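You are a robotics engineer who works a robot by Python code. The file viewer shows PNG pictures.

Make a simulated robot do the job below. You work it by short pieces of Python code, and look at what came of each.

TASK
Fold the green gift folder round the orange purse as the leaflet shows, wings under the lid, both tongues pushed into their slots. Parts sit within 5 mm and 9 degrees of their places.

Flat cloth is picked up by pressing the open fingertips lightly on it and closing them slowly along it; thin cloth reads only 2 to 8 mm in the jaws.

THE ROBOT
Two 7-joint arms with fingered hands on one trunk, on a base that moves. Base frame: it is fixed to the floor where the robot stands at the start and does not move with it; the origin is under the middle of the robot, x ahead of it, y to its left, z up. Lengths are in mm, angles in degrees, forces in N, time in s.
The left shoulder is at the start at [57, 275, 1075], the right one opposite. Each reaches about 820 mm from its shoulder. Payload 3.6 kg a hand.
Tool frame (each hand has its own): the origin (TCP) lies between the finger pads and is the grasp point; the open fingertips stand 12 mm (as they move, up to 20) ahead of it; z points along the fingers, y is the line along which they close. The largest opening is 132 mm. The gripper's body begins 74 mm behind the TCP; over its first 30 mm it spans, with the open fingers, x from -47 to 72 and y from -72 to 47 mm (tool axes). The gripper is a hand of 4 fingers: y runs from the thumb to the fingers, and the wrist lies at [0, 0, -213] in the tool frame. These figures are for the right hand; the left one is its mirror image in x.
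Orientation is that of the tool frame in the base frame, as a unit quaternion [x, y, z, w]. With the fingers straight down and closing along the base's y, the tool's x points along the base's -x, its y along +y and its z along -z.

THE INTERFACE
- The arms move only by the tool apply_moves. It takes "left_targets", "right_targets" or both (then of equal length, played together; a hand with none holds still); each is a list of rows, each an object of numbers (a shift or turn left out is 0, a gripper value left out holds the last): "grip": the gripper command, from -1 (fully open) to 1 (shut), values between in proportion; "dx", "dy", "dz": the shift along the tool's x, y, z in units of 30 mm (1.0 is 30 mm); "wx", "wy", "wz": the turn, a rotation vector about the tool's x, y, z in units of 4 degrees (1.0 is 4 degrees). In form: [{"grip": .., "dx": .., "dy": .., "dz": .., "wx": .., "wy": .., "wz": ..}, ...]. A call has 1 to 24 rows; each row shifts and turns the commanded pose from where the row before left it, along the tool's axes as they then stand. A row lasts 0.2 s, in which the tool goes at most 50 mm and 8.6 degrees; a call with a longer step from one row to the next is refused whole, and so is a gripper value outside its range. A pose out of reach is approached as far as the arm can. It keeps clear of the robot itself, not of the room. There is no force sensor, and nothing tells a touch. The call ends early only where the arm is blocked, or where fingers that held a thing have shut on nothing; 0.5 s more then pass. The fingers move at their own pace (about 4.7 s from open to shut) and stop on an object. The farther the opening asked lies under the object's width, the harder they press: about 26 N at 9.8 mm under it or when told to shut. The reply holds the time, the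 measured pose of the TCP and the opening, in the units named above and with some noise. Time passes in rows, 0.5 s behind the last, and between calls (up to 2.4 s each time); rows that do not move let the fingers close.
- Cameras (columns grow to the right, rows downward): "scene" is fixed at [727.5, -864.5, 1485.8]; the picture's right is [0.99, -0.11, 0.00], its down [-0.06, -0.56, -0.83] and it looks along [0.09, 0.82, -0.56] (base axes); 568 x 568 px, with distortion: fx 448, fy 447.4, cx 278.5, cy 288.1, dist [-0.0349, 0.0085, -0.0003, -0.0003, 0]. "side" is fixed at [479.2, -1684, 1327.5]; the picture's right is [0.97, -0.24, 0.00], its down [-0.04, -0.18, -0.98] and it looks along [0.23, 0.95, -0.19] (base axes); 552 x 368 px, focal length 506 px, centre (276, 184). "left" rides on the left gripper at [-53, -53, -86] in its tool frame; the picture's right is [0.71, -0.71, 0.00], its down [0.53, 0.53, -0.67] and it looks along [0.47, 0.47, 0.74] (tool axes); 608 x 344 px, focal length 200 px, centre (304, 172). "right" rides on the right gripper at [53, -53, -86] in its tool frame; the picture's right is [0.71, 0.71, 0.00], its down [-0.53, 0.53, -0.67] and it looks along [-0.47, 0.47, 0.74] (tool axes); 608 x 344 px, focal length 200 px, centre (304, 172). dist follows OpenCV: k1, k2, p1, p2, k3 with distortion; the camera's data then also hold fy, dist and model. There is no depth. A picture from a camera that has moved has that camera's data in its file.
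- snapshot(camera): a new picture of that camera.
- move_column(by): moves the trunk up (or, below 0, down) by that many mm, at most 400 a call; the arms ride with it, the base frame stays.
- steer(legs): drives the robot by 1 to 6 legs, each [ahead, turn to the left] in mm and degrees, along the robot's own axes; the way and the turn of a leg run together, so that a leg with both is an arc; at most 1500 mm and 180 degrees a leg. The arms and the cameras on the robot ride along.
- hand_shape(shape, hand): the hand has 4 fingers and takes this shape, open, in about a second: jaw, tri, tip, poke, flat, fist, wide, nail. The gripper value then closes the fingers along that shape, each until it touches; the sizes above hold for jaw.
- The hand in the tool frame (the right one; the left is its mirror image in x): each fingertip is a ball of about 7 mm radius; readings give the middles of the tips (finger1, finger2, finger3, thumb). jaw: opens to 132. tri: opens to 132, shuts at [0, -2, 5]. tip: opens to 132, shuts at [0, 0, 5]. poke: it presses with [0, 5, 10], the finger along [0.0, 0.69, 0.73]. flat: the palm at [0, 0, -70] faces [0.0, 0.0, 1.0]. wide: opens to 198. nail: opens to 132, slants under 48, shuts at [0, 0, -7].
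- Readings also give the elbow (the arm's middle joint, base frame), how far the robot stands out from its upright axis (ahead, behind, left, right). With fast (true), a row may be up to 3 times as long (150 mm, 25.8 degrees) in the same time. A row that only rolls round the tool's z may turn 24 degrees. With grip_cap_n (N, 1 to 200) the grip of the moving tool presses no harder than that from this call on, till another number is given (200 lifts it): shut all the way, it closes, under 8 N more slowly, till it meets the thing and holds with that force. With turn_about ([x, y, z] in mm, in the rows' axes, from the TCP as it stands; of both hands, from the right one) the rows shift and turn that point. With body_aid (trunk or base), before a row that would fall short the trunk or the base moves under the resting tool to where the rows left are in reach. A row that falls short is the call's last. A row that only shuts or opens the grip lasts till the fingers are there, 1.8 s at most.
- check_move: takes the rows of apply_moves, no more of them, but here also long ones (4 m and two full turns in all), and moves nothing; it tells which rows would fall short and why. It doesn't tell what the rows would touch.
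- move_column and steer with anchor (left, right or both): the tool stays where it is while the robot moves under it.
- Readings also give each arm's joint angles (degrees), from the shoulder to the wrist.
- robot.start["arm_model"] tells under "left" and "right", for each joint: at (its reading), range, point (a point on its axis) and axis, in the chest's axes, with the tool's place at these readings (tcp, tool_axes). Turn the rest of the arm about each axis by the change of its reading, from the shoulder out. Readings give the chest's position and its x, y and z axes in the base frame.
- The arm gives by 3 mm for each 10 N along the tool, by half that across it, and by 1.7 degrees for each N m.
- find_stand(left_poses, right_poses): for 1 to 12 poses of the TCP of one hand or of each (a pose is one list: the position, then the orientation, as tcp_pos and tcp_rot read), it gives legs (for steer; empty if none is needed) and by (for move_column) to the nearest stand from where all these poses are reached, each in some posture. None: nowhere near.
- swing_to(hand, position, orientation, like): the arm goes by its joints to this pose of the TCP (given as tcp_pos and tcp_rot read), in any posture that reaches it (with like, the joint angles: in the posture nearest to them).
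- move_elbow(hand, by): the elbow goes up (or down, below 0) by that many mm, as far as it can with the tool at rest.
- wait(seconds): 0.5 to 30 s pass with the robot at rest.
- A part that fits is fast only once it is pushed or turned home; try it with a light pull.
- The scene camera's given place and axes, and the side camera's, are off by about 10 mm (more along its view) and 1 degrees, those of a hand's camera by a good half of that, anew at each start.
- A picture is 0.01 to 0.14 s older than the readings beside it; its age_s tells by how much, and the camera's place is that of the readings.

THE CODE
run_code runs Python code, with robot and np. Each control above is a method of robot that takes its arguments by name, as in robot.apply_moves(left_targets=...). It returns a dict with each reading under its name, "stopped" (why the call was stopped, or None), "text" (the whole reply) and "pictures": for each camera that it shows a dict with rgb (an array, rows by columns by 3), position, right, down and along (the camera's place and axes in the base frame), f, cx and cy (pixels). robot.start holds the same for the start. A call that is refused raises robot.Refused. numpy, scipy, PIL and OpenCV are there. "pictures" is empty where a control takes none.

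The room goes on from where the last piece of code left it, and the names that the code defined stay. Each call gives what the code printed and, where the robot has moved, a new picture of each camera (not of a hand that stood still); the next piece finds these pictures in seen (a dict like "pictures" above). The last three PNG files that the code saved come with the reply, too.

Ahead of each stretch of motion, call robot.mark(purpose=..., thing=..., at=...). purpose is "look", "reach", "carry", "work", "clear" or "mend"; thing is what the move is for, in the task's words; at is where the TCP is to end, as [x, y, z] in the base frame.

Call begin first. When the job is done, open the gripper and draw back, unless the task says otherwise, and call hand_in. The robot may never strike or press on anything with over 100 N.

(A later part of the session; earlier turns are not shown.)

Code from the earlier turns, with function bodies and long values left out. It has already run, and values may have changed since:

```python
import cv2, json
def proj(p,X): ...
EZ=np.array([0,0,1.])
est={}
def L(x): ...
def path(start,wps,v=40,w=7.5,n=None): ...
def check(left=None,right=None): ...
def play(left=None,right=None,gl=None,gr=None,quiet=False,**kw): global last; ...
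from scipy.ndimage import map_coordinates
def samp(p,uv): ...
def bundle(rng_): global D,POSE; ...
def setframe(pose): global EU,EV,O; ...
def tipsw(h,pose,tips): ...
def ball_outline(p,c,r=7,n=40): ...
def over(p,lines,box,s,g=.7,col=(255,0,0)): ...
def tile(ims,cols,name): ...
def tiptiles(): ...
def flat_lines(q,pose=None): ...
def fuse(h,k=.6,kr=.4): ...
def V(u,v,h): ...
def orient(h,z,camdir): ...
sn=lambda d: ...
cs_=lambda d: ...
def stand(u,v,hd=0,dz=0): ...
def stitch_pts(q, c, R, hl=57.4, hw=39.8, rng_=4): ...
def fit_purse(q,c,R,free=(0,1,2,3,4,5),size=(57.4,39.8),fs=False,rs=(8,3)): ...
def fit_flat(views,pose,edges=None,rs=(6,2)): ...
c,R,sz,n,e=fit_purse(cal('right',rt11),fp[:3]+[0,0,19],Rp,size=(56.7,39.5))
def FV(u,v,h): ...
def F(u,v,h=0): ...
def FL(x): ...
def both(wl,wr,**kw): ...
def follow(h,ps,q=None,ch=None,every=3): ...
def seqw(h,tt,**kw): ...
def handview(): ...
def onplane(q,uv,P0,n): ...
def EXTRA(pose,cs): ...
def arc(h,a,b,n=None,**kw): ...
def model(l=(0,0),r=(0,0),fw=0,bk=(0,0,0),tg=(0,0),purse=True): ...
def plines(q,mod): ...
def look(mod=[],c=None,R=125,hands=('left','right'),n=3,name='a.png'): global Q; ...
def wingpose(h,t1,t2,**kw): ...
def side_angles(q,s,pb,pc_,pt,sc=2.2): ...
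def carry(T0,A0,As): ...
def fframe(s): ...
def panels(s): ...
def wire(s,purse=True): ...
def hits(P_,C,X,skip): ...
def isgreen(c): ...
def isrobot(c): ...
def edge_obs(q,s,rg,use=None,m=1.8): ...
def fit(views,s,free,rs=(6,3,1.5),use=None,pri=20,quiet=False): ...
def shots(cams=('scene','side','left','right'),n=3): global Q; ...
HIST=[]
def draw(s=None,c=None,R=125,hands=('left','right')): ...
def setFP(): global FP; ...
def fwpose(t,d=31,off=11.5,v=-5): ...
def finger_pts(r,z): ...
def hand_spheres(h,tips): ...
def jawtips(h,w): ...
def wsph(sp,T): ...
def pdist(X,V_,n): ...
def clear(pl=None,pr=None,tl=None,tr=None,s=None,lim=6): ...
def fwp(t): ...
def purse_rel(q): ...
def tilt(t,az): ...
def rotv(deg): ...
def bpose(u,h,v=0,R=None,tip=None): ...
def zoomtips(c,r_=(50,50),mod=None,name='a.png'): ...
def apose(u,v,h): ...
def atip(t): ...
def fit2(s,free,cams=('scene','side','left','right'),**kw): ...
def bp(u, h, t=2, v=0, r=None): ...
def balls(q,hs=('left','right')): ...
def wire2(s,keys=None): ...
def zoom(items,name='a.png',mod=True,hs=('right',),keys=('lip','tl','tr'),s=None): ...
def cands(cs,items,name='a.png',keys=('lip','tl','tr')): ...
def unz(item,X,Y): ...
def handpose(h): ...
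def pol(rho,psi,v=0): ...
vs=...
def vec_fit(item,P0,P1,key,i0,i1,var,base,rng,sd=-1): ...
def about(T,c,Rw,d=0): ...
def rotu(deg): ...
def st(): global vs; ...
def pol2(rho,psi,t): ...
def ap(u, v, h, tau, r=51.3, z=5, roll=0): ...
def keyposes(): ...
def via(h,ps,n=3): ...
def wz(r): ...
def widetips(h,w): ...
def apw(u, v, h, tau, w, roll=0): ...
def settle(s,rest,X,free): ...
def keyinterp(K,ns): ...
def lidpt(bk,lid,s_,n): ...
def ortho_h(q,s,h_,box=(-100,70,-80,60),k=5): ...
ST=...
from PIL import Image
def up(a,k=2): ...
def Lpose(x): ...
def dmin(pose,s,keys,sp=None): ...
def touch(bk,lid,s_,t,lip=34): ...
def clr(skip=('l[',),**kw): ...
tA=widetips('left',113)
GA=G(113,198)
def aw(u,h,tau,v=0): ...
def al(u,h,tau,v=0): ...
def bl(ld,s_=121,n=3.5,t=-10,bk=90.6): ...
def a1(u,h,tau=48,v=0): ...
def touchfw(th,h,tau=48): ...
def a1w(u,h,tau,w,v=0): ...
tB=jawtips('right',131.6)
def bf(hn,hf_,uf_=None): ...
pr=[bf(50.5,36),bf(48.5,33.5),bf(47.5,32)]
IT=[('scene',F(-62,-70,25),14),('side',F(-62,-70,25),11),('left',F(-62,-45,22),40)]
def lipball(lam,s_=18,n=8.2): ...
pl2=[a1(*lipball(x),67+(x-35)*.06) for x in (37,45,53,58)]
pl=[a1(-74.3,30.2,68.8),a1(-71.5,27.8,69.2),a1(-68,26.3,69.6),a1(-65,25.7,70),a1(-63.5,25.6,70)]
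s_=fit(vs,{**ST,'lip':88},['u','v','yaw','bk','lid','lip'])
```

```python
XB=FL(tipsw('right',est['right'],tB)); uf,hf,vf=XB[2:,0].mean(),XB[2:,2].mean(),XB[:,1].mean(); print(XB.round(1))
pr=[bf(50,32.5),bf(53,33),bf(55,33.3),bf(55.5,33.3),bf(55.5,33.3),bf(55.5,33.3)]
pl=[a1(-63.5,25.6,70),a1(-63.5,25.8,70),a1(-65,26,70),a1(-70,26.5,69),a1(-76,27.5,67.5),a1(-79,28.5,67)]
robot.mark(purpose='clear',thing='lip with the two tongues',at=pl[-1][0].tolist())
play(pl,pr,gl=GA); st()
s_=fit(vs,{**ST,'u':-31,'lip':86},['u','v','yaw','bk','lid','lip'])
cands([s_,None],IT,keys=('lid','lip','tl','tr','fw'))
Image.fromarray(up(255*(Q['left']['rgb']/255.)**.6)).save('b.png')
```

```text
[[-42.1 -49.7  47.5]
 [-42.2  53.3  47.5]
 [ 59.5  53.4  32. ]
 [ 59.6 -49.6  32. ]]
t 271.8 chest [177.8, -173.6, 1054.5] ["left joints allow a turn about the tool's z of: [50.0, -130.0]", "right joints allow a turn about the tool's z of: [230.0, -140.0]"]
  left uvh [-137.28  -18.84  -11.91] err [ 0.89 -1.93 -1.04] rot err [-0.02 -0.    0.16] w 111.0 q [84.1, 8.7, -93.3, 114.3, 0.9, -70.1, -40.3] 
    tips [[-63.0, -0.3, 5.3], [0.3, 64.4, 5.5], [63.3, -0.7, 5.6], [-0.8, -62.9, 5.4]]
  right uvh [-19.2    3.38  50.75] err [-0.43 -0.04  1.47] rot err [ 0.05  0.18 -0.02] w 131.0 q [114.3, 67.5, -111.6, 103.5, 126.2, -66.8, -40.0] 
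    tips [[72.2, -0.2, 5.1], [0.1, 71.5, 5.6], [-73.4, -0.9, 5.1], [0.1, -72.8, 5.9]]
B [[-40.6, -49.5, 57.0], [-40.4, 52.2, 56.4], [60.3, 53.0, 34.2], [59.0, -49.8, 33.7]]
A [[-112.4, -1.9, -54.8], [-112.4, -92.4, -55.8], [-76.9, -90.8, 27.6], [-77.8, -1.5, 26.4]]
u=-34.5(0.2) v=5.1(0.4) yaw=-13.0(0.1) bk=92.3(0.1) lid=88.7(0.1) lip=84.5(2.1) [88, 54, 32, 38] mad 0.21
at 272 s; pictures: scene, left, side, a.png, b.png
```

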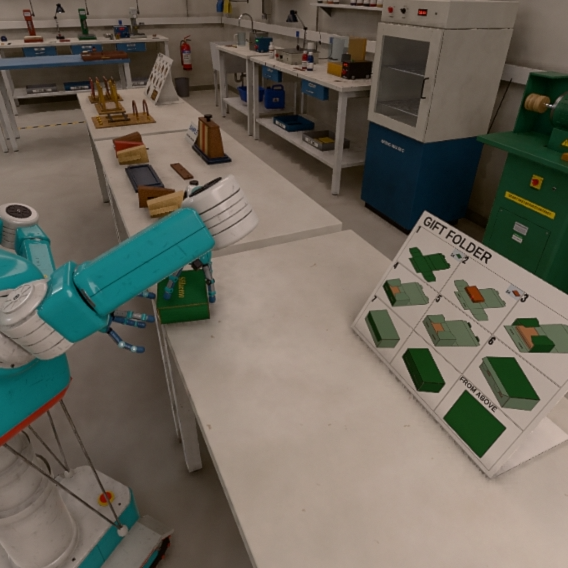

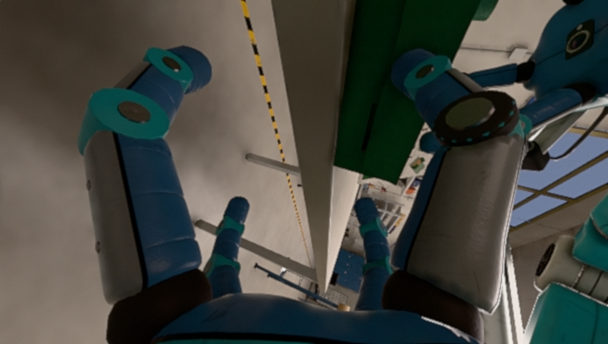

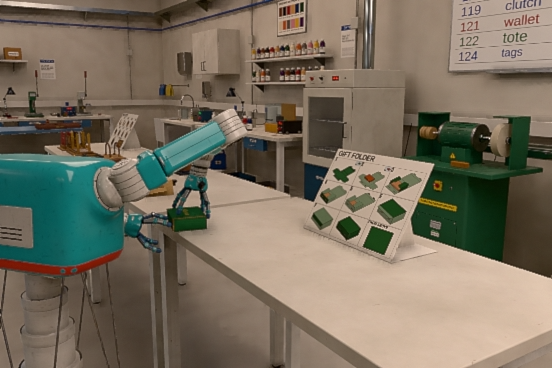

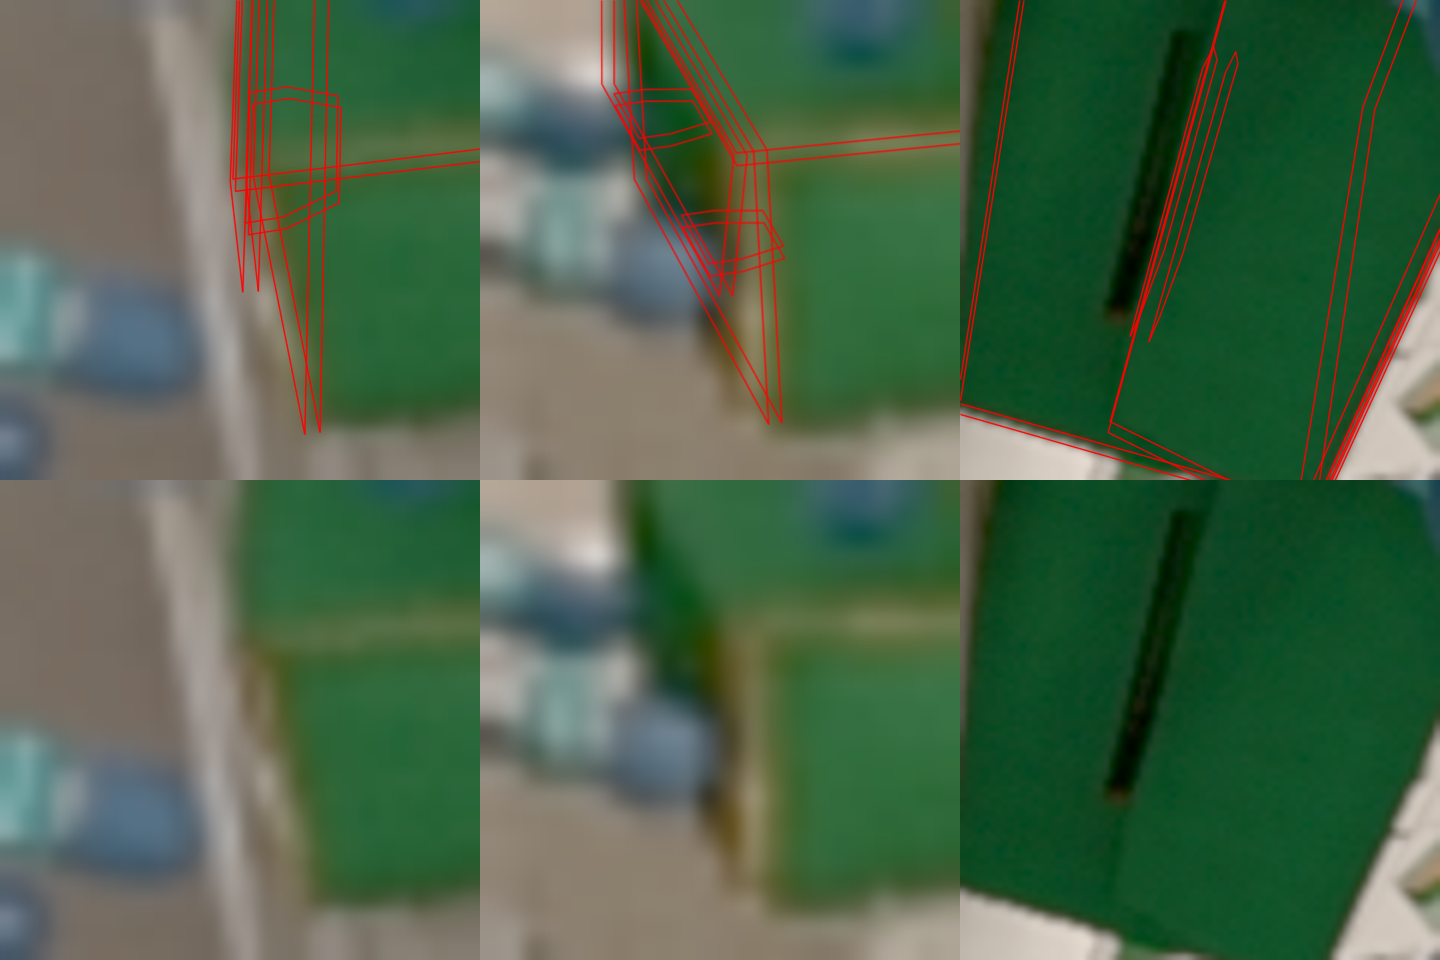

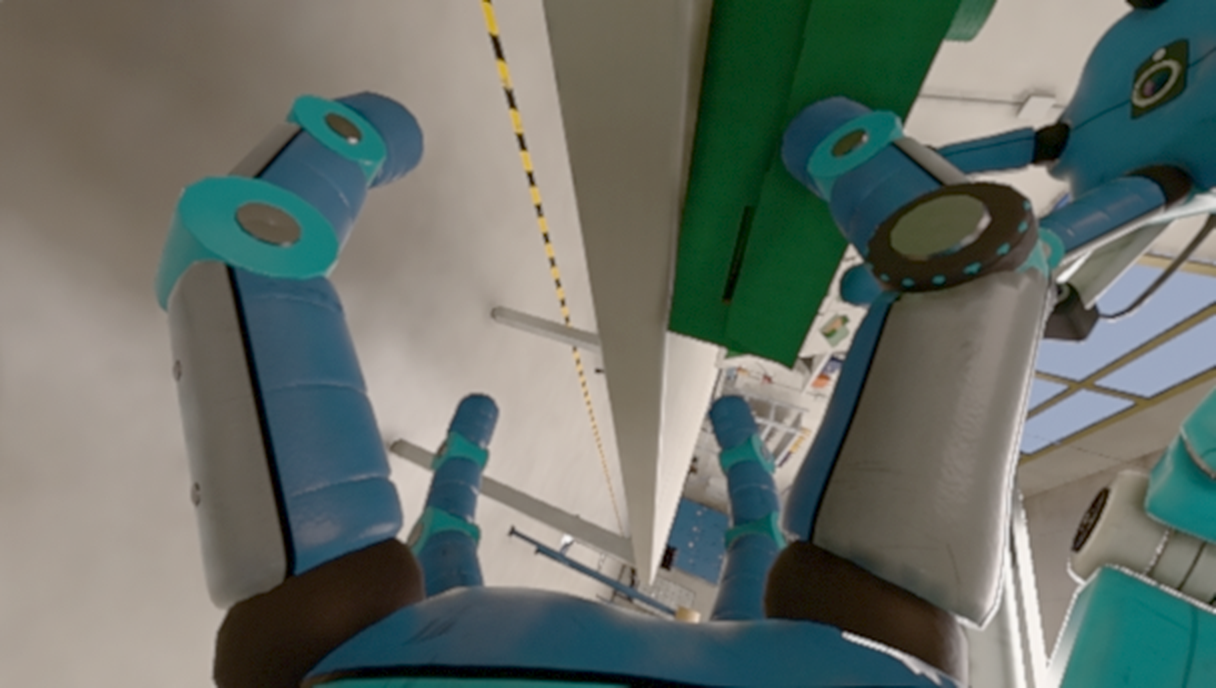

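```python
ST.update(u=-34.2,v=5.0,yaw=-13.0,bk=92,lid=88.5,lip=86,fw=89); setFP()
pl=path(est['left'],[aw(-79,28.5,64,-25),aw(-82,28,60,0)],n=5)
clr(skip=('r[',),pl=pl,tl=tA,lim=8)
if check(pl):
    robot.mark(purpose='reach',thing='both tongues',at=pl[-1][0].tolist())
    play(pl,gl=GA); st()
    s_=fit(vs,ST,['u','v','yaw','bk','lid','lip'])
    draw(s_,R=120,c=F(-10,0,25))
    Image.fromarray(up(255*(Q['left']['rgbf'][:230,270:520]/255.)**.55,5)).save('c.png')
```

```text
0 l[83]-lip:7
every row is in reach
left fingertips at the last pose, as now bent (base frame): [[468.0, 85.0, 802.0], [476.0, -5.0, 802.0], [521.0, 0.0, 879.0], [512.0, 89.0, 879.0]]
t 273.2 chest [177.8, -173.3, 1054.5] ["left joints allow a turn about the tool's z of: [80.0, -150.0]"]
  left uvh [-139.1    29.41   -8.28] err [ 1.1  -0.06  0.1 ] rot err [ 0.   -0.07  0.21] w 112.2 q [87.3, 17.1, -91.7, 117.7, 11.8, -64.6, -43.8] 
    tips [[-63.0, -0.3, 5.3], [0.3, 64.4, 5.5], [63.3, -0.7, 5.6], [-0.8, -62.9, 5.4]]
B [[-35.6, -49.1, 56.7], [-35.3, 52.5, 56.2], [65.5, 53.2, 34.0], [63.6, -48.3, 34.3]]
A [[-125.4, 44.9, -49.3], [-125.4, -45.6, -50.3], [-80.1, -44.0, 28.1], [-81.3, 45.3, 27.1]]
u=-33.9(0.2) v=7.0(0.4) yaw=-13.0(0.1) bk=92.3(0.1) lid=87.2(0.2) lip=106.7(5.1) [89, 52, 26, 58] mad 0.2
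at 273 s; pictures: scene, left, side, a.png, b.png, c.png
```

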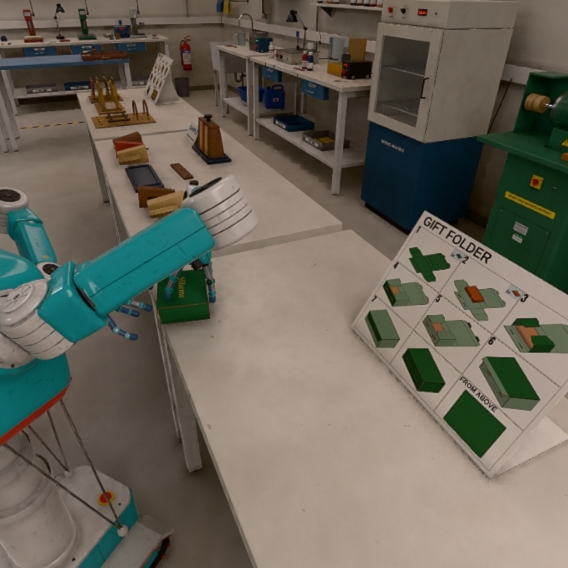

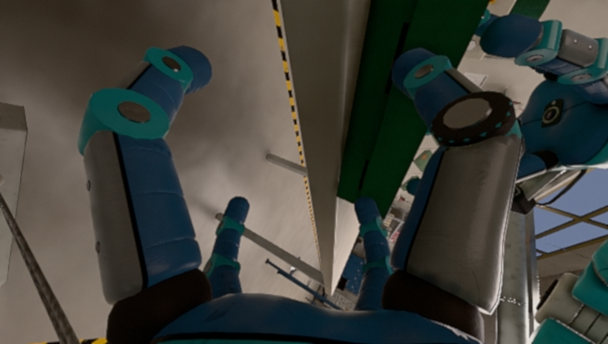

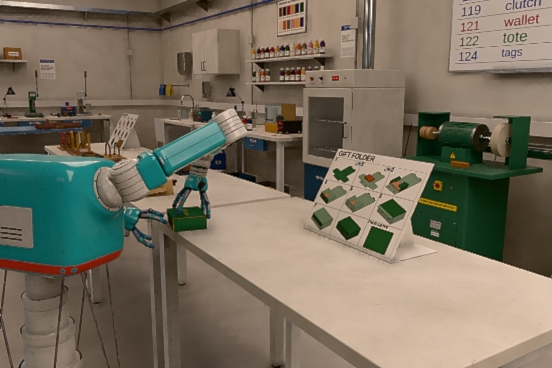

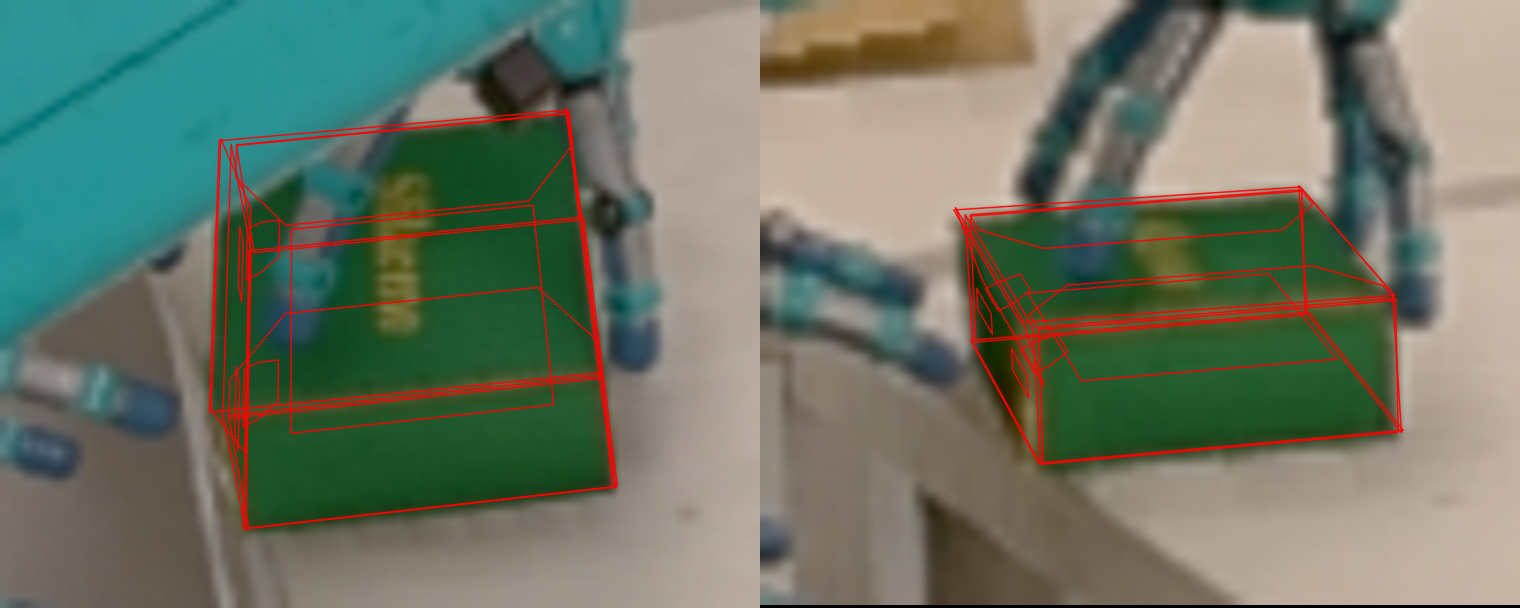

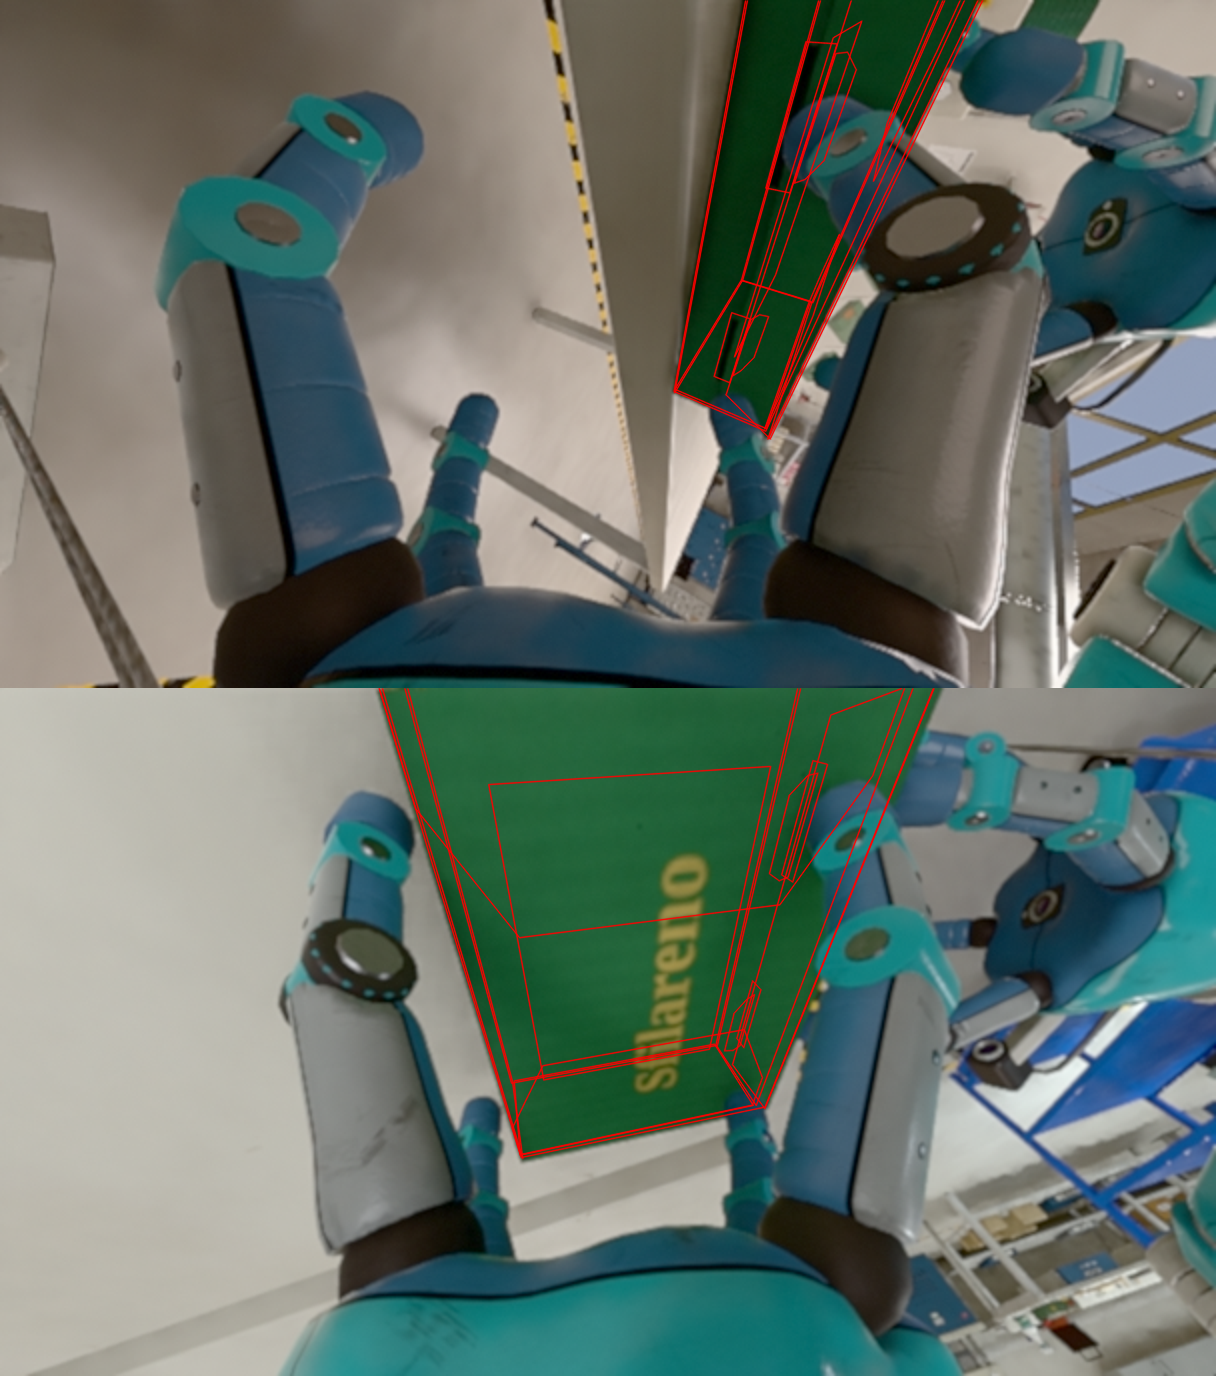

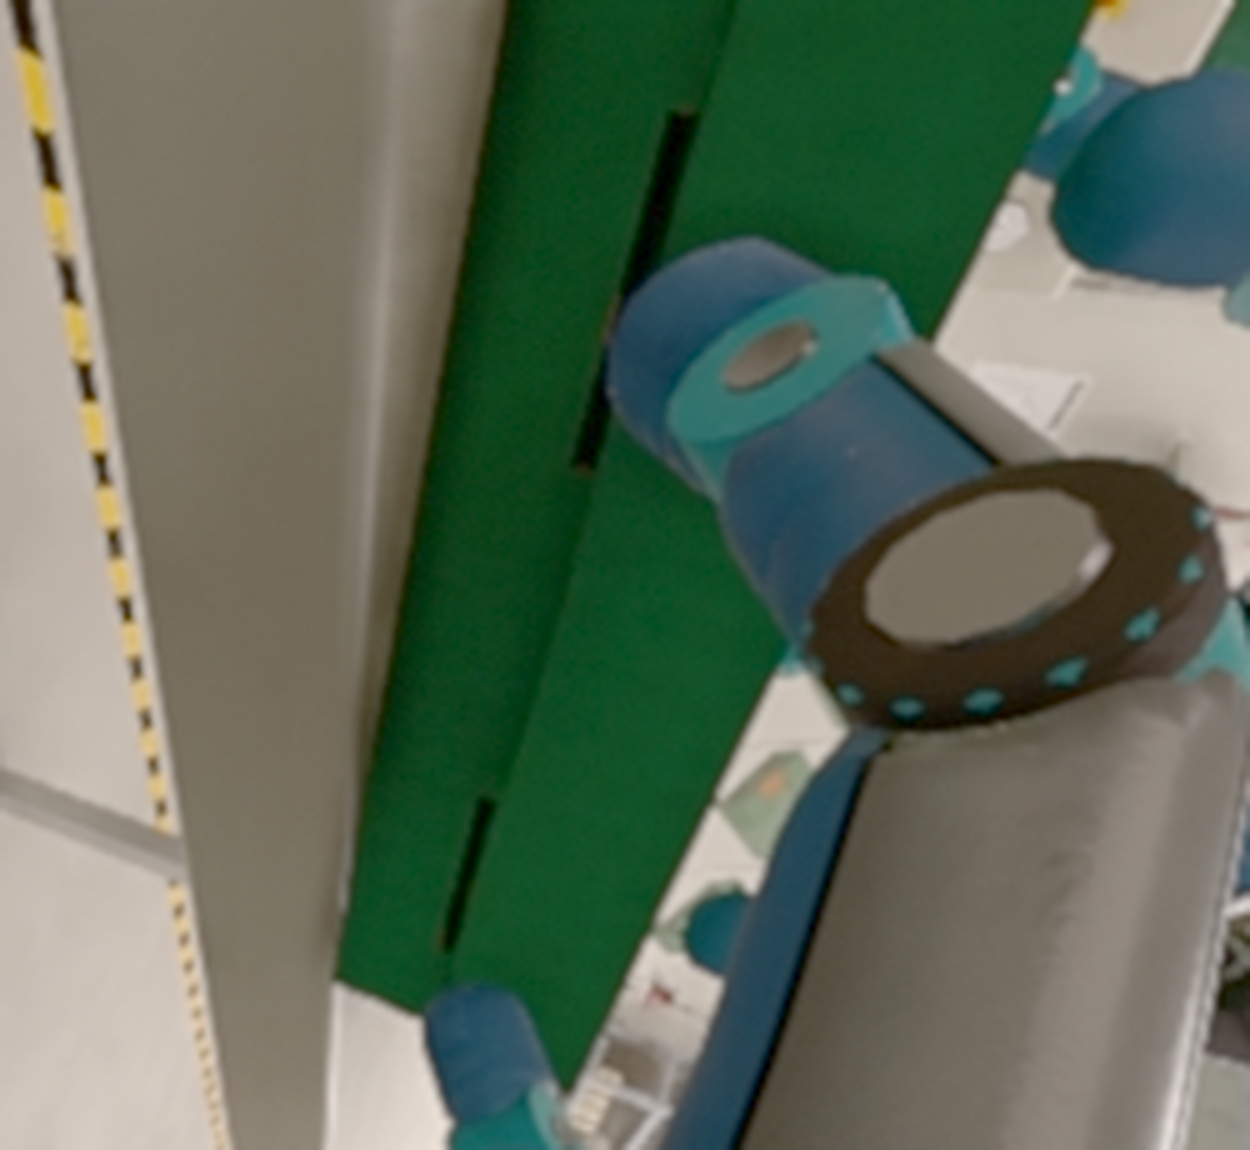

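```python
pl=path(est['left'],[aw(-94,25,85,0)],n=5)
clr(skip=('r[',),pl=pl,tl=tA,lim=14)
print(L(tipsw('left',pl[-1],tA)).round(0)); follow('left',pl)
if check(pl):
    robot.mark(purpose='look',thing='both tongues',at=pl[-1][0].tolist())
    play(pl,gl=GA); vs=shots(n=8)
    q=Q['left']; ims=[]
    for v_,rr in((40,50),(-40,30)):
        x,y=proj(q,F(-57,v_,19))[0].astype(int); y=max(y,rr)
        ims.append(cv2.resize(np.clip(255*(q['rgbf'][y-rr:y+rr,x-rr:x+rr]/90.)**.6,0,255).astype(np.uint8),(700,700),interpolation=cv2.INTER_CUBIC))
    tile(ims,2,'a.png')
```

```text
[[-123.   72.  -64.]
 [-144.  -16.  -64.]
 [-136.  -18.   25.]
 [-116.   70.   25.]]
left 0 [-139.   29.  -10.] [ 85.  17. -93. 118.   6. -64. -43.] 0.0 elbow [-397.  342.  161.] wrist [-325.   72.   87.]
left 3 [-135.   28.  -18.] [ 73.  16. -97. 113. -27. -64. -34.] 0.0 elbow [-422.  342.   93.] wrist [-341.   76.   12.]
left 4 [-134.   28.  -19.] [ 71.  16. -98. 112. -33. -64. -32.] 0.0 elbow [-426.  340.   83.] wrist [-341.   76.   -1.]
every row is in reach
left fingertips at the last pose, as now bent (base frame): [[493.0, 87.0, 788.0], [501.0, -3.0, 787.0], [509.0, -1.0, 876.0], [500.0, 88.0, 877.0]]
t 274.5 chest [177.7, -173.4, 1054.5] ["left joints allow a turn about the tool's z of: [100.0, -210.0]"]
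  left uvh [-135.05   26.89  -19.65] err [-0.59 -1.26 -0.36] rot err [-0.02 -0.05  0.16] w 112.2 q [70.9, 15.6, -97.8, 111.8, -32.4, -64.3, -32.7] 
    tips [[-63.0, -0.3, 5.3], [0.3, 64.4, 5.5], [63.3, -0.7, 5.6], [-0.8, -62.9, 5.4]]
at 274 s; pictures: scene, left, side, a.png
```

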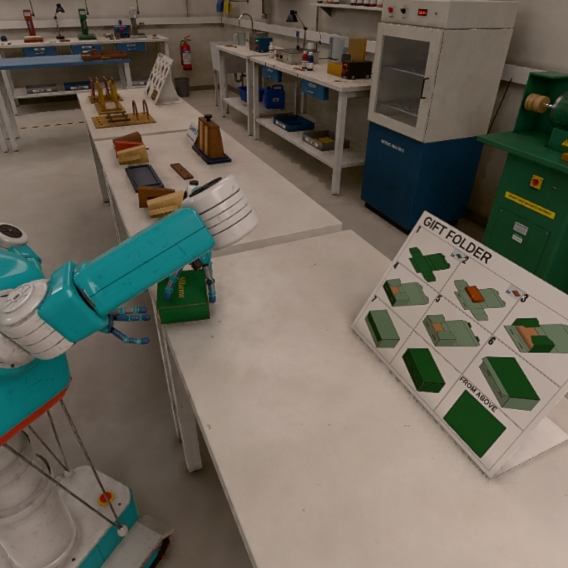

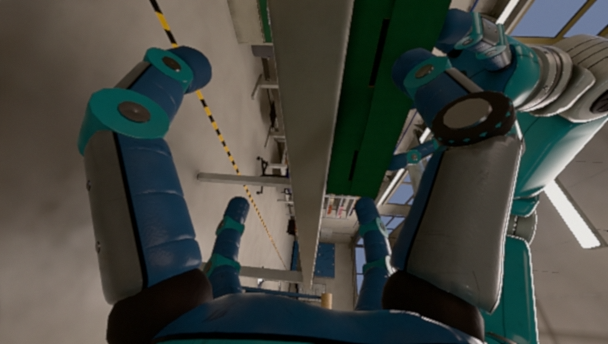

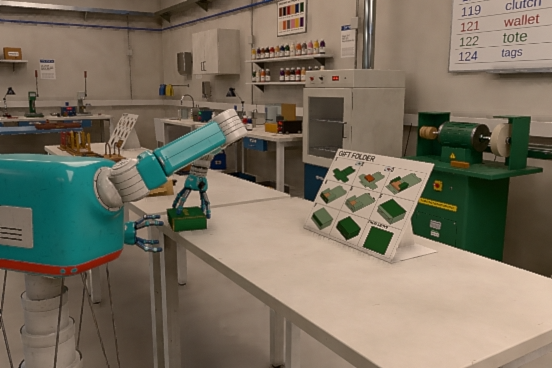

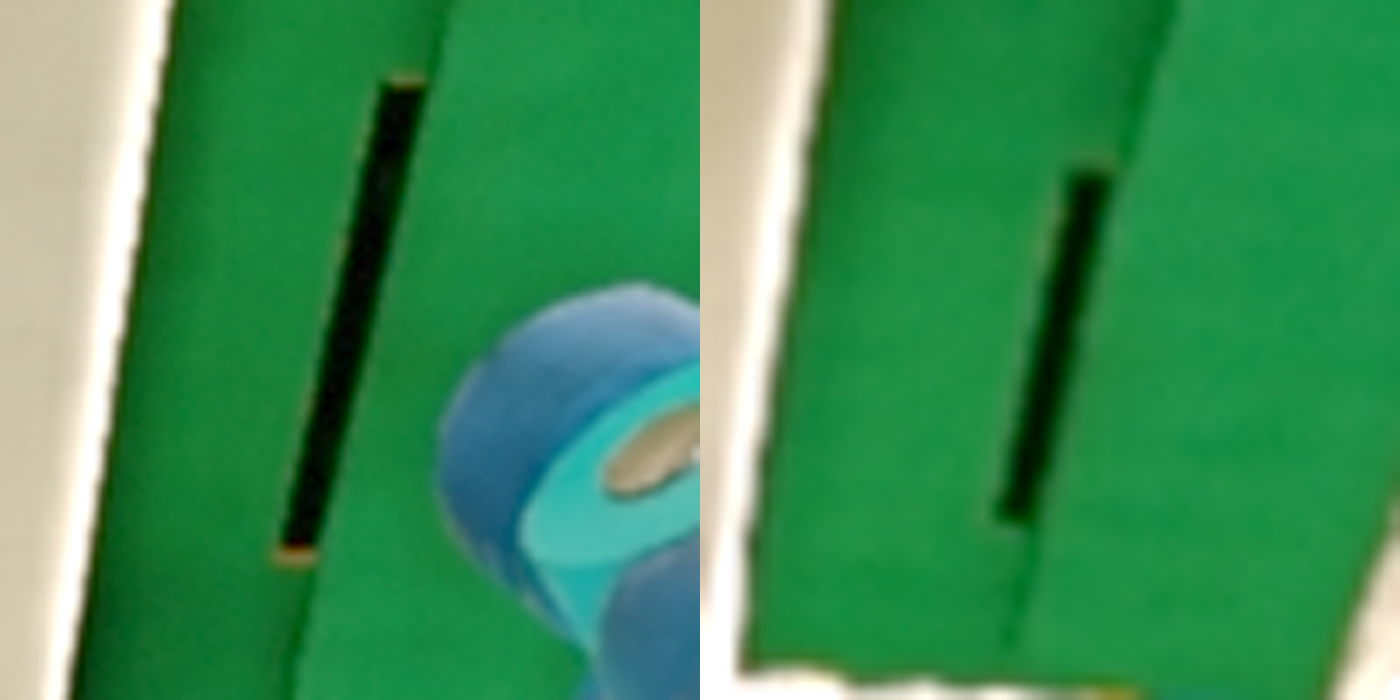

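```python
q=Q['left']; ims=[]
for vc in (40,-40):
    vv,hh=np.meshgrid(np.arange(vc+28,vc-28,-.05),np.arange(28,10,-.05))
    X=F(-56.5,0,0)+vv.reshape(-1,1)*FV(0,1,0)+hh.reshape(-1,1)*EZ; p=proj(q,X)
    im=np.stack([map_coordinates(q['rgbf'][...,k],[p[:,1],p[:,0]],order=3).reshape(vv.shape) for k in range(3)],-1)
    ims.append(np.clip(255*(np.clip(im,0,None)/np.array([25,45,25.]))**.8,0,255).astype(np.uint8))
    print(vc); 
    for i in range(60,300,10): print(round(hh[i,0],1),im[i,400:720].mean(0).round(1),'| beside',im[i,20:140].mean(0).round(1))
tile(ims,1,'a.png')
```

```text
40
25.0 [ 1.5 29.6  8. ] | beside [ 1.4 19.4  6. ]
24.5 [ 1.6 29.6  7.8] | beside [ 1.5 19.4  5.9]
24.0 [ 1.8 29.5  7.7] | beside [ 1.4 19.3  5.8]
23.5 [ 1.8 29.4  7.6] | beside [ 1.3 18.9  5.7]
23.0 [ 1.8 29.2  7.5] | beside [ 1.4 18.9  5.7]
22.5 [ 1.7 29.   7.5] | beside [ 1.4 18.8  5.6]
22.0 [ 1.8 28.7  7.4] | beside [ 1.4 18.6  5.4]
21.5 [ 2.  28.3  7.4] | beside [ 1.6 18.4  5.4]
21.0 [ 3.  27.5  7.8] | beside [ 1.7 17.6  5.1]
20.5 [ 3.6 24.2  7.4] | beside [ 1.2 15.4  3.9]
20.0 [ 1.2 15.1  3.2] | beside [ 0.2 12.   1.6]
19.5 [-0.2  5.1 -0.1] | beside [ 0.1 10.8  1. ]
19.0 [0.  1.2 0. ] | beside [ 0.5 11.7  2. ]
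18.5 [0.1 0.6 0.1] | beside [ 0.6 12.6  2.5]
18.0 [0.1 0.5 0.1] | beside [ 0.4 13.4  2.8]
17.5 [0.  0.6 0.1] | beside [ 0.6 14.4  3.3]
17.0 [-0.1  3.9 -0.2] | beside [ 0.6 15.2  3.5]
16.5 [ 2.4 14.8  3. ] | beside [ 0.7 15.8  3.8]
16.0 [ 6.  25.8  8.4] | beside [ 1.  16.3  4. ]
15.5 [ 4.3 29.   8.4] | beside [ 1.  16.5  4. ]
15.0 [ 2.2 29.3  7.5] | beside [ 1.  16.5  4. ]
14.5 [ 1.7 29.4  7.3] | beside [ 1.  16.7  4. ]
14.0 [ 1.8 29.7  7.4] | beside [ 0.9 16.7  4. ]
13.5 [ 1.8 29.8  7.4] | beside [ 1.  16.8  4.2]
-40
25.0 [ 2.5 34.9 10.7] | beside [ 2.7 35.9 11.4]
24.5 [ 2.6 34.7 10.5] | beside [ 2.6 35.8 11.3]
24.0 [ 2.6 34.4 10.3] | beside [ 2.4 35.5 11.1]
23.5 [ 2.7 34.2 10.1] | beside [ 2.3 35.2 11.1]
23.0 [ 2.8 34.   9.9] | beside [ 2.4 35.1 11.1]
22.5 [ 2.8 33.7  9.6] | beside [ 2.7 35.1 11.1]
22.0 [ 2.9 33.3  9.5] | beside [ 3.3 35.  11.4]
21.5 [ 3.5 32.8  9.6] | beside [ 3.8 34.1 11.4]
21.0 [ 4.4 31.4  9.7] | beside [ 3.  31.4  9.8]
20.5 [ 4.3 27.9  8.6] | beside [ 1.  26.5  6.3]
20.0 [ 2.5 21.6  5.6] | beside [-0.2 22.6  3.6]
19.5 [ 0.6 13.6  2. ] | beside [ 0.  22.   3.6]
19.0 [-0.1  6.6  0.1] | beside [ 0.5 23.1  4.7]
18.5 [ 0.   2.6 -0.1] | beside [ 0.7 24.3  5.5]
18.0 [0.1 1.5 0.1] | beside [ 0.8 25.2  5.9]
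17.5 [-0.2  3.5 -0.2] | beside [ 0.8 25.9  6.2]
17.0 [-0.1  9.7  0.7] | beside [ 0.8 26.8  6.5]
16.5 [ 2.2 19.1  4.7] | beside [ 0.9 27.6  6.8]
16.0 [ 5.3 27.8  9.3] | beside [ 1.1 28.5  7.1]
15.5 [ 5.9 32.6 11.2] | beside [ 1.2 29.3  7.4]
15.0 [ 4.5 34.1 10.7] | beside [ 1.3 29.9  7.8]
14.5 [ 3.3 34.4 10. ] | beside [ 1.7 30.5  8.3]
14.0 [ 2.7 34.4  9.7] | beside [ 1.9 31.   8.7]
13.5 [ 2.6 34.5  9.8] | beside [ 1.8 31.2  8.7]
at 274 s; pictures: a.png
```

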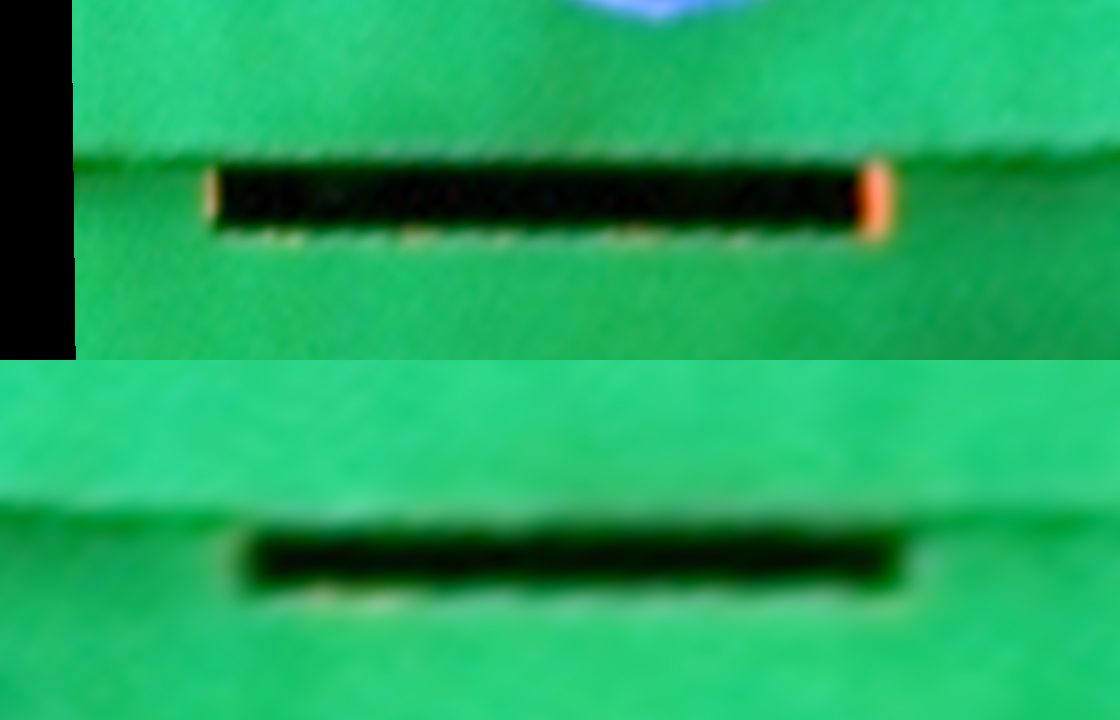

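```python
def cz(q,X,rr,g=.6,mx=255,sz=520):
    x,y=np.round(proj(q,X)[0]).astype(int); a=np.pad(q['rgbf'],((200,200),(200,200),(0,0)))
    return cv2.resize(np.clip(255*(np.clip(a[y+200-rr:y+200+rr,x+200-rr:x+200+rr],0,None)/mx)**g,0,255).astype(np.uint8),(sz,sz),interpolation=cv2.INTER_CUBIC)
ims=[cz(HIST[-14][1]['side'],F(4,0,165),14),cz(HIST[-13][1]['side'],F(-30,0,142),14),cz(HIST[-12][1]['side'],F(-47,0,124),14)]
tile(ims,3,'a.png')
ims=[cz(HIST[i][1][c],F(-57,-76,24),rr) for c,rr in(('scene',13),('side',10)) for i in (-4,-2,-1)]
tile(ims,3,'b.png')
ims=[cz(HIST[i][1]['left'],F(-57,-62,24),32,mx=110) for i in (-4,-3,-1)]
tile(ims,3,'c.png')
```

```text
at 274 s; pictures: a.png, b.png, c.png
```

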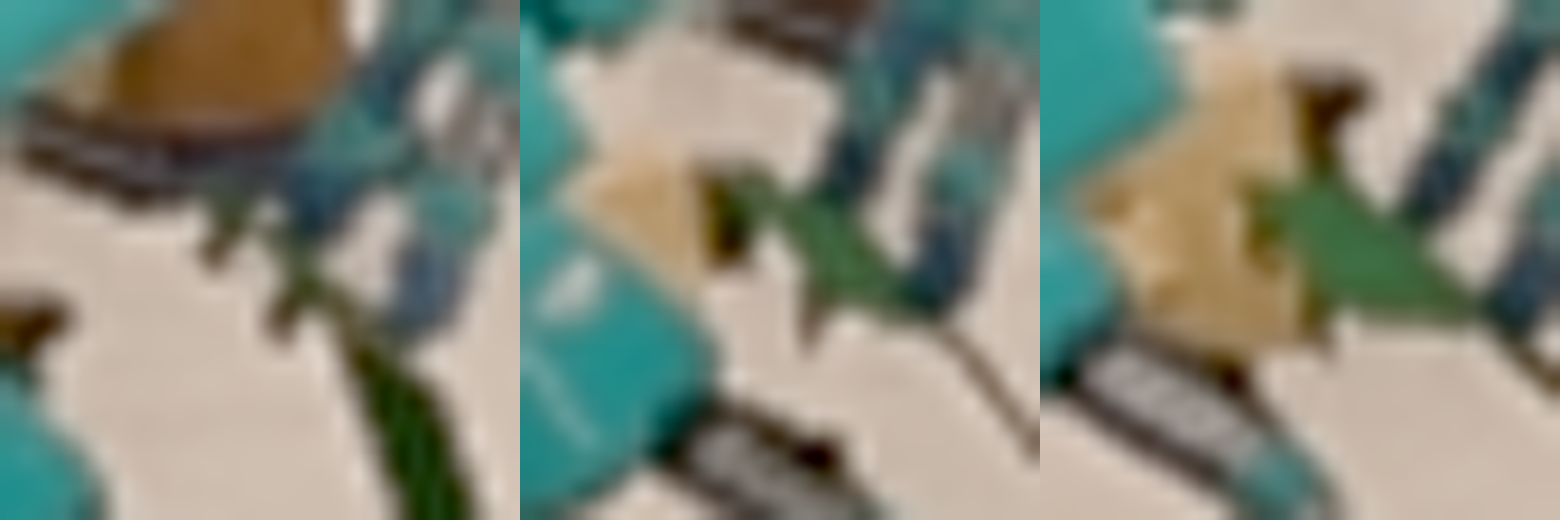

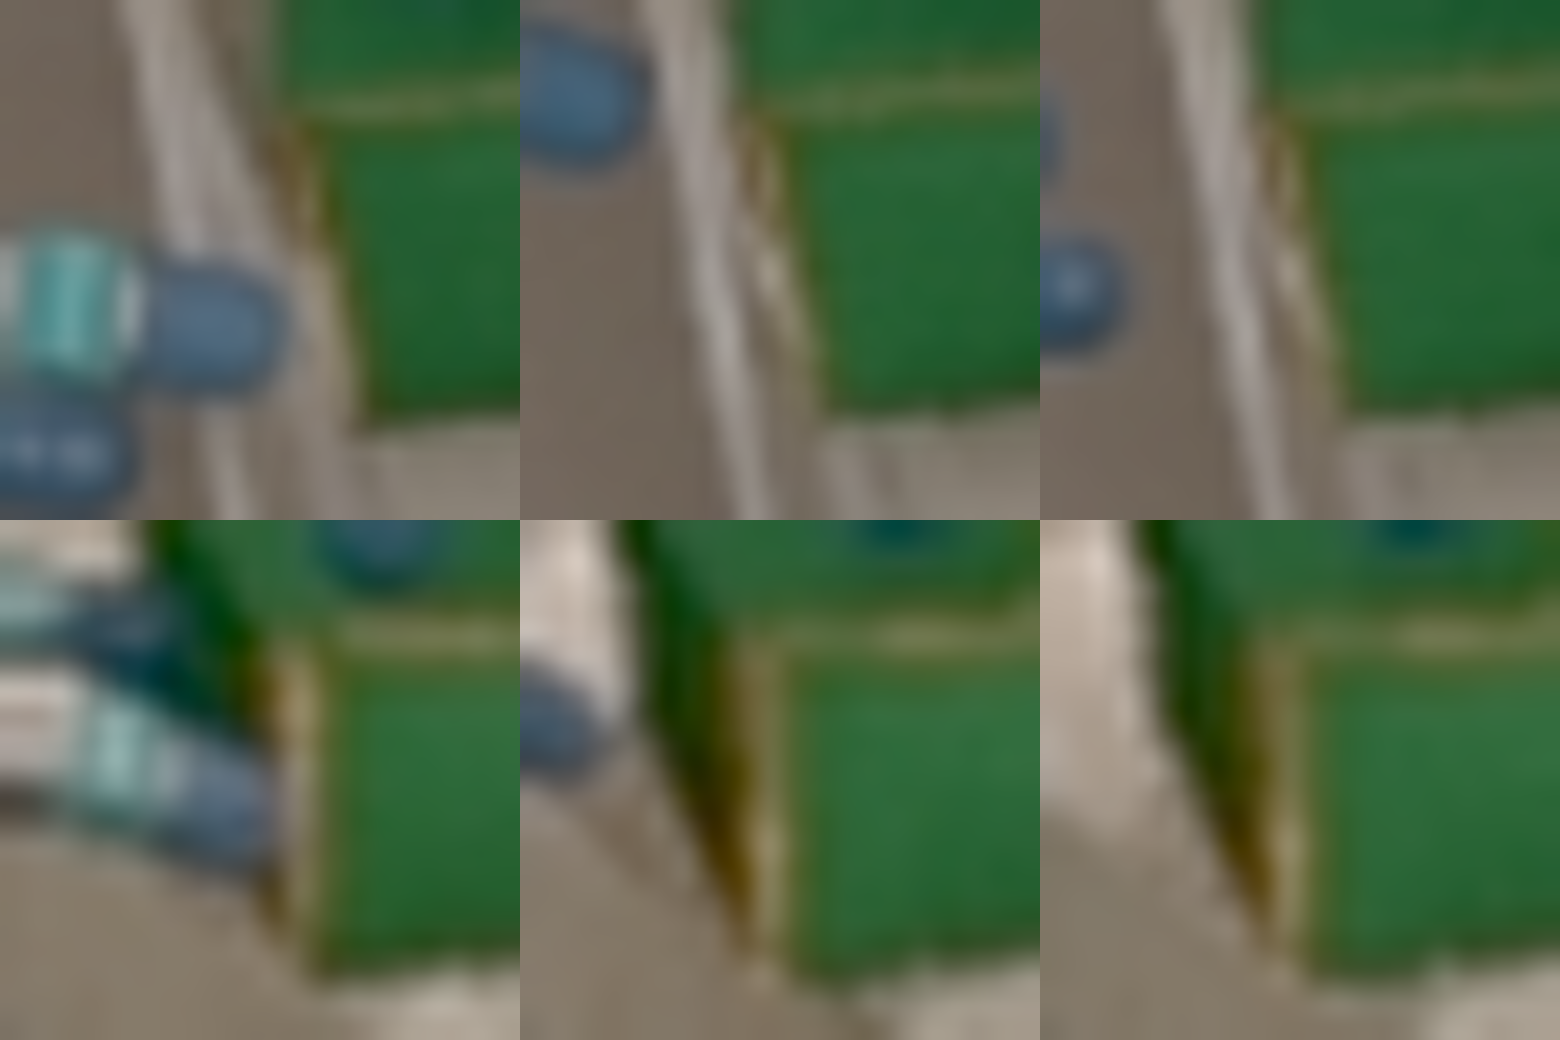

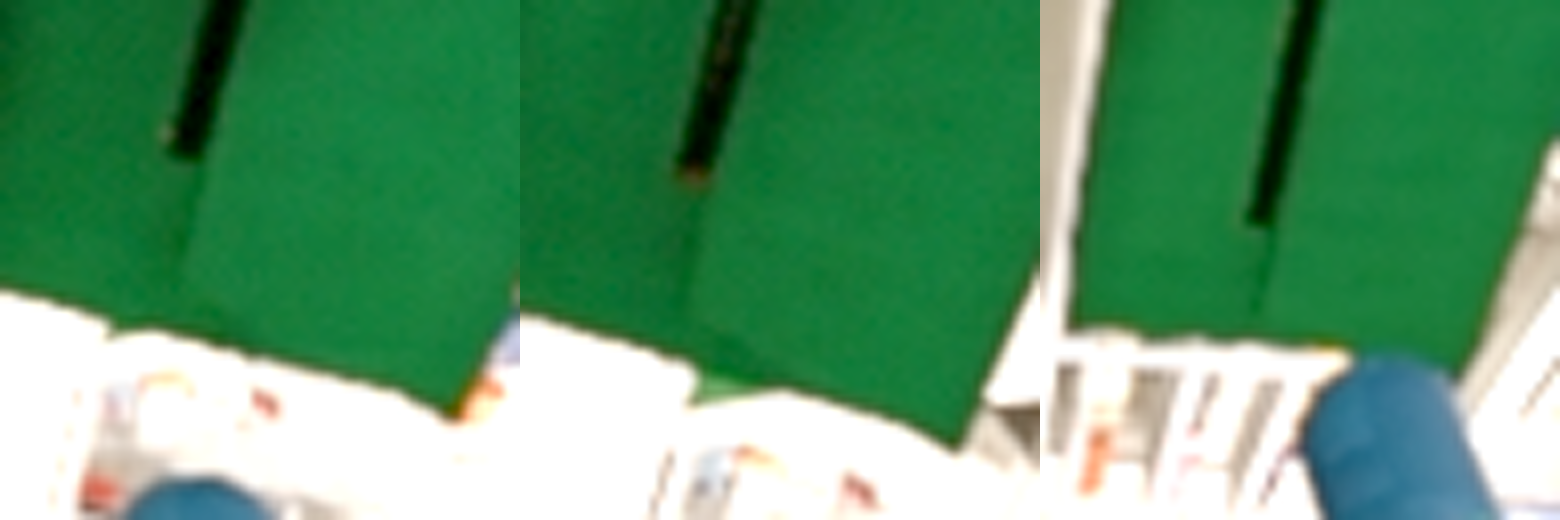

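```python
q=HIST[-12][1]['left']; s_={**ST,'u':-33.2,'v':6.3,'yaw':-13.4}
a=ortho_h(q,s_,1,(-110,10,-90,90)); b=ortho_h(q,s_,17.5,(-110,10,-90,90)); c=ortho_h(q,s_,9,(-110,10,-90,90)); tile([a,b,c],3,'a.png'); print(a.shape)
```

```text
(900, 600, 3)
at 274 s; pictures: a.png
```

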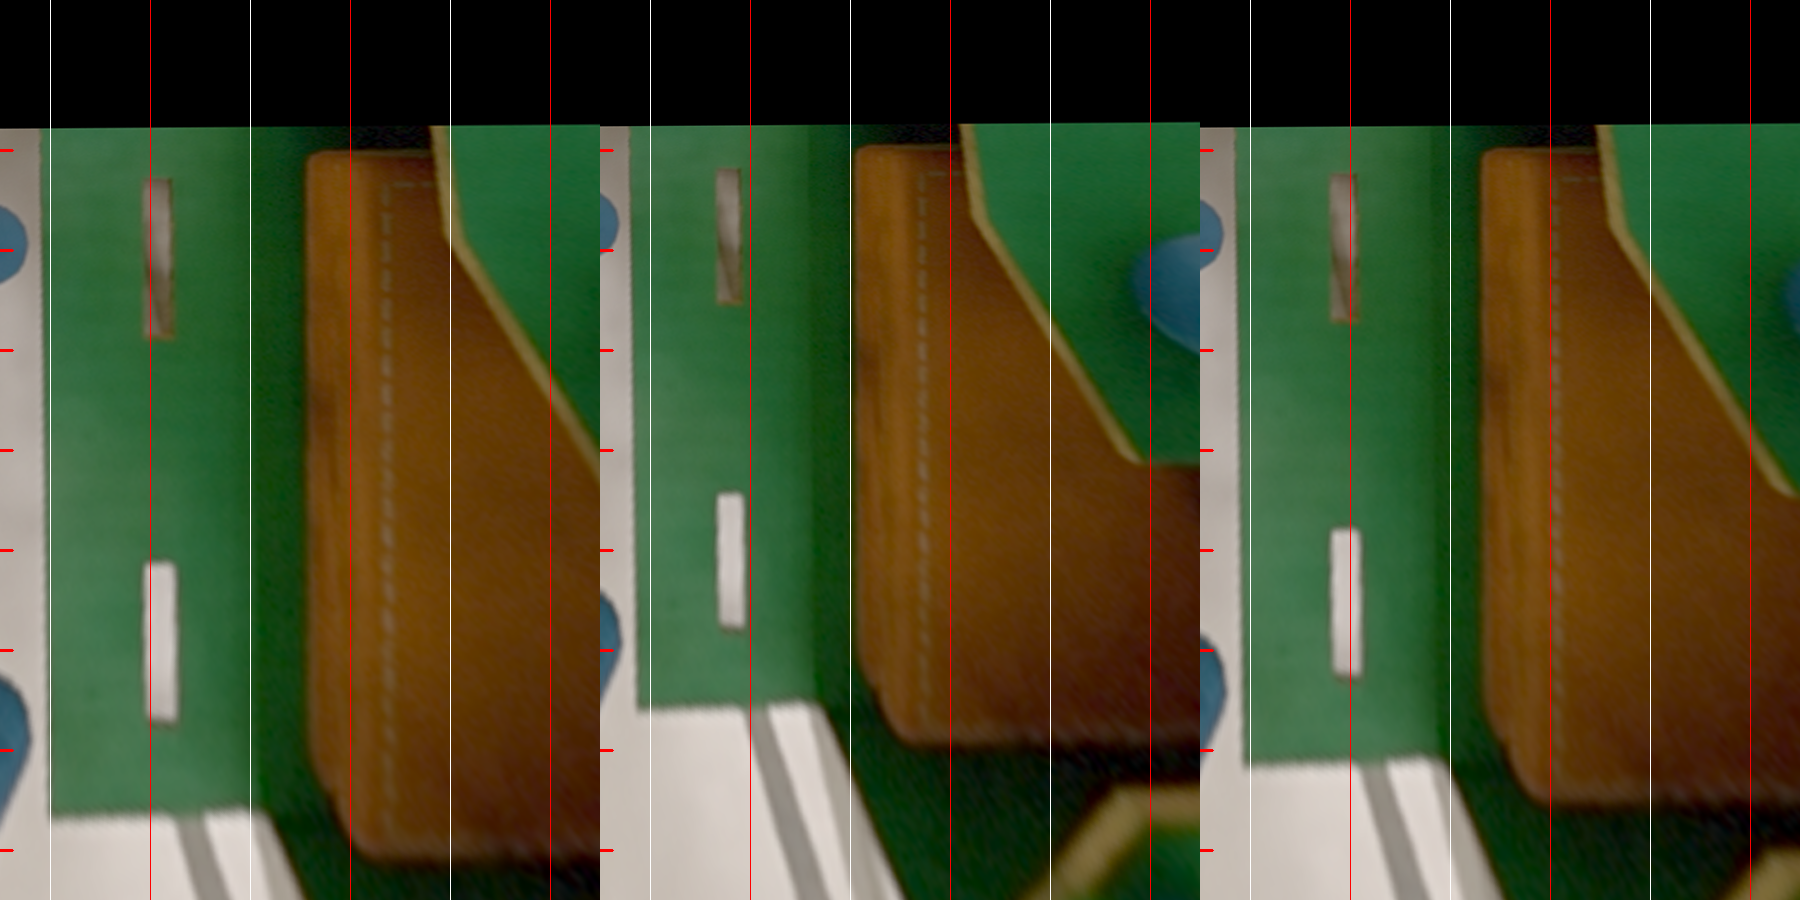

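```python
print(sz)
print([(i,HIST[i][0]) for i in range(-22,-9)])
S4={**ST,'u':-33.5,'v':5.5,'yaw':-13.1}
ims=[ortho_h(HIST[i][1]['left'],S4,1,(-110,70,-90,70),k=4) for i in (-16,-13,-12,-11)]
tile(ims,2,'a.png')
```

```text
[56.7 39.5]
[(-22, 235.1), (-21, 238.0), (-20, 239.4), (-19, 241.7), (-18, 243.2), (-17, 243.2), (-16, 244.3), (-15, 248.9), (-14, 250.5), (-13, 252.6), (-12, 254.3), (-11, 256.2), (-10, 258.9)]
at 274 s; pictures: a.png
```

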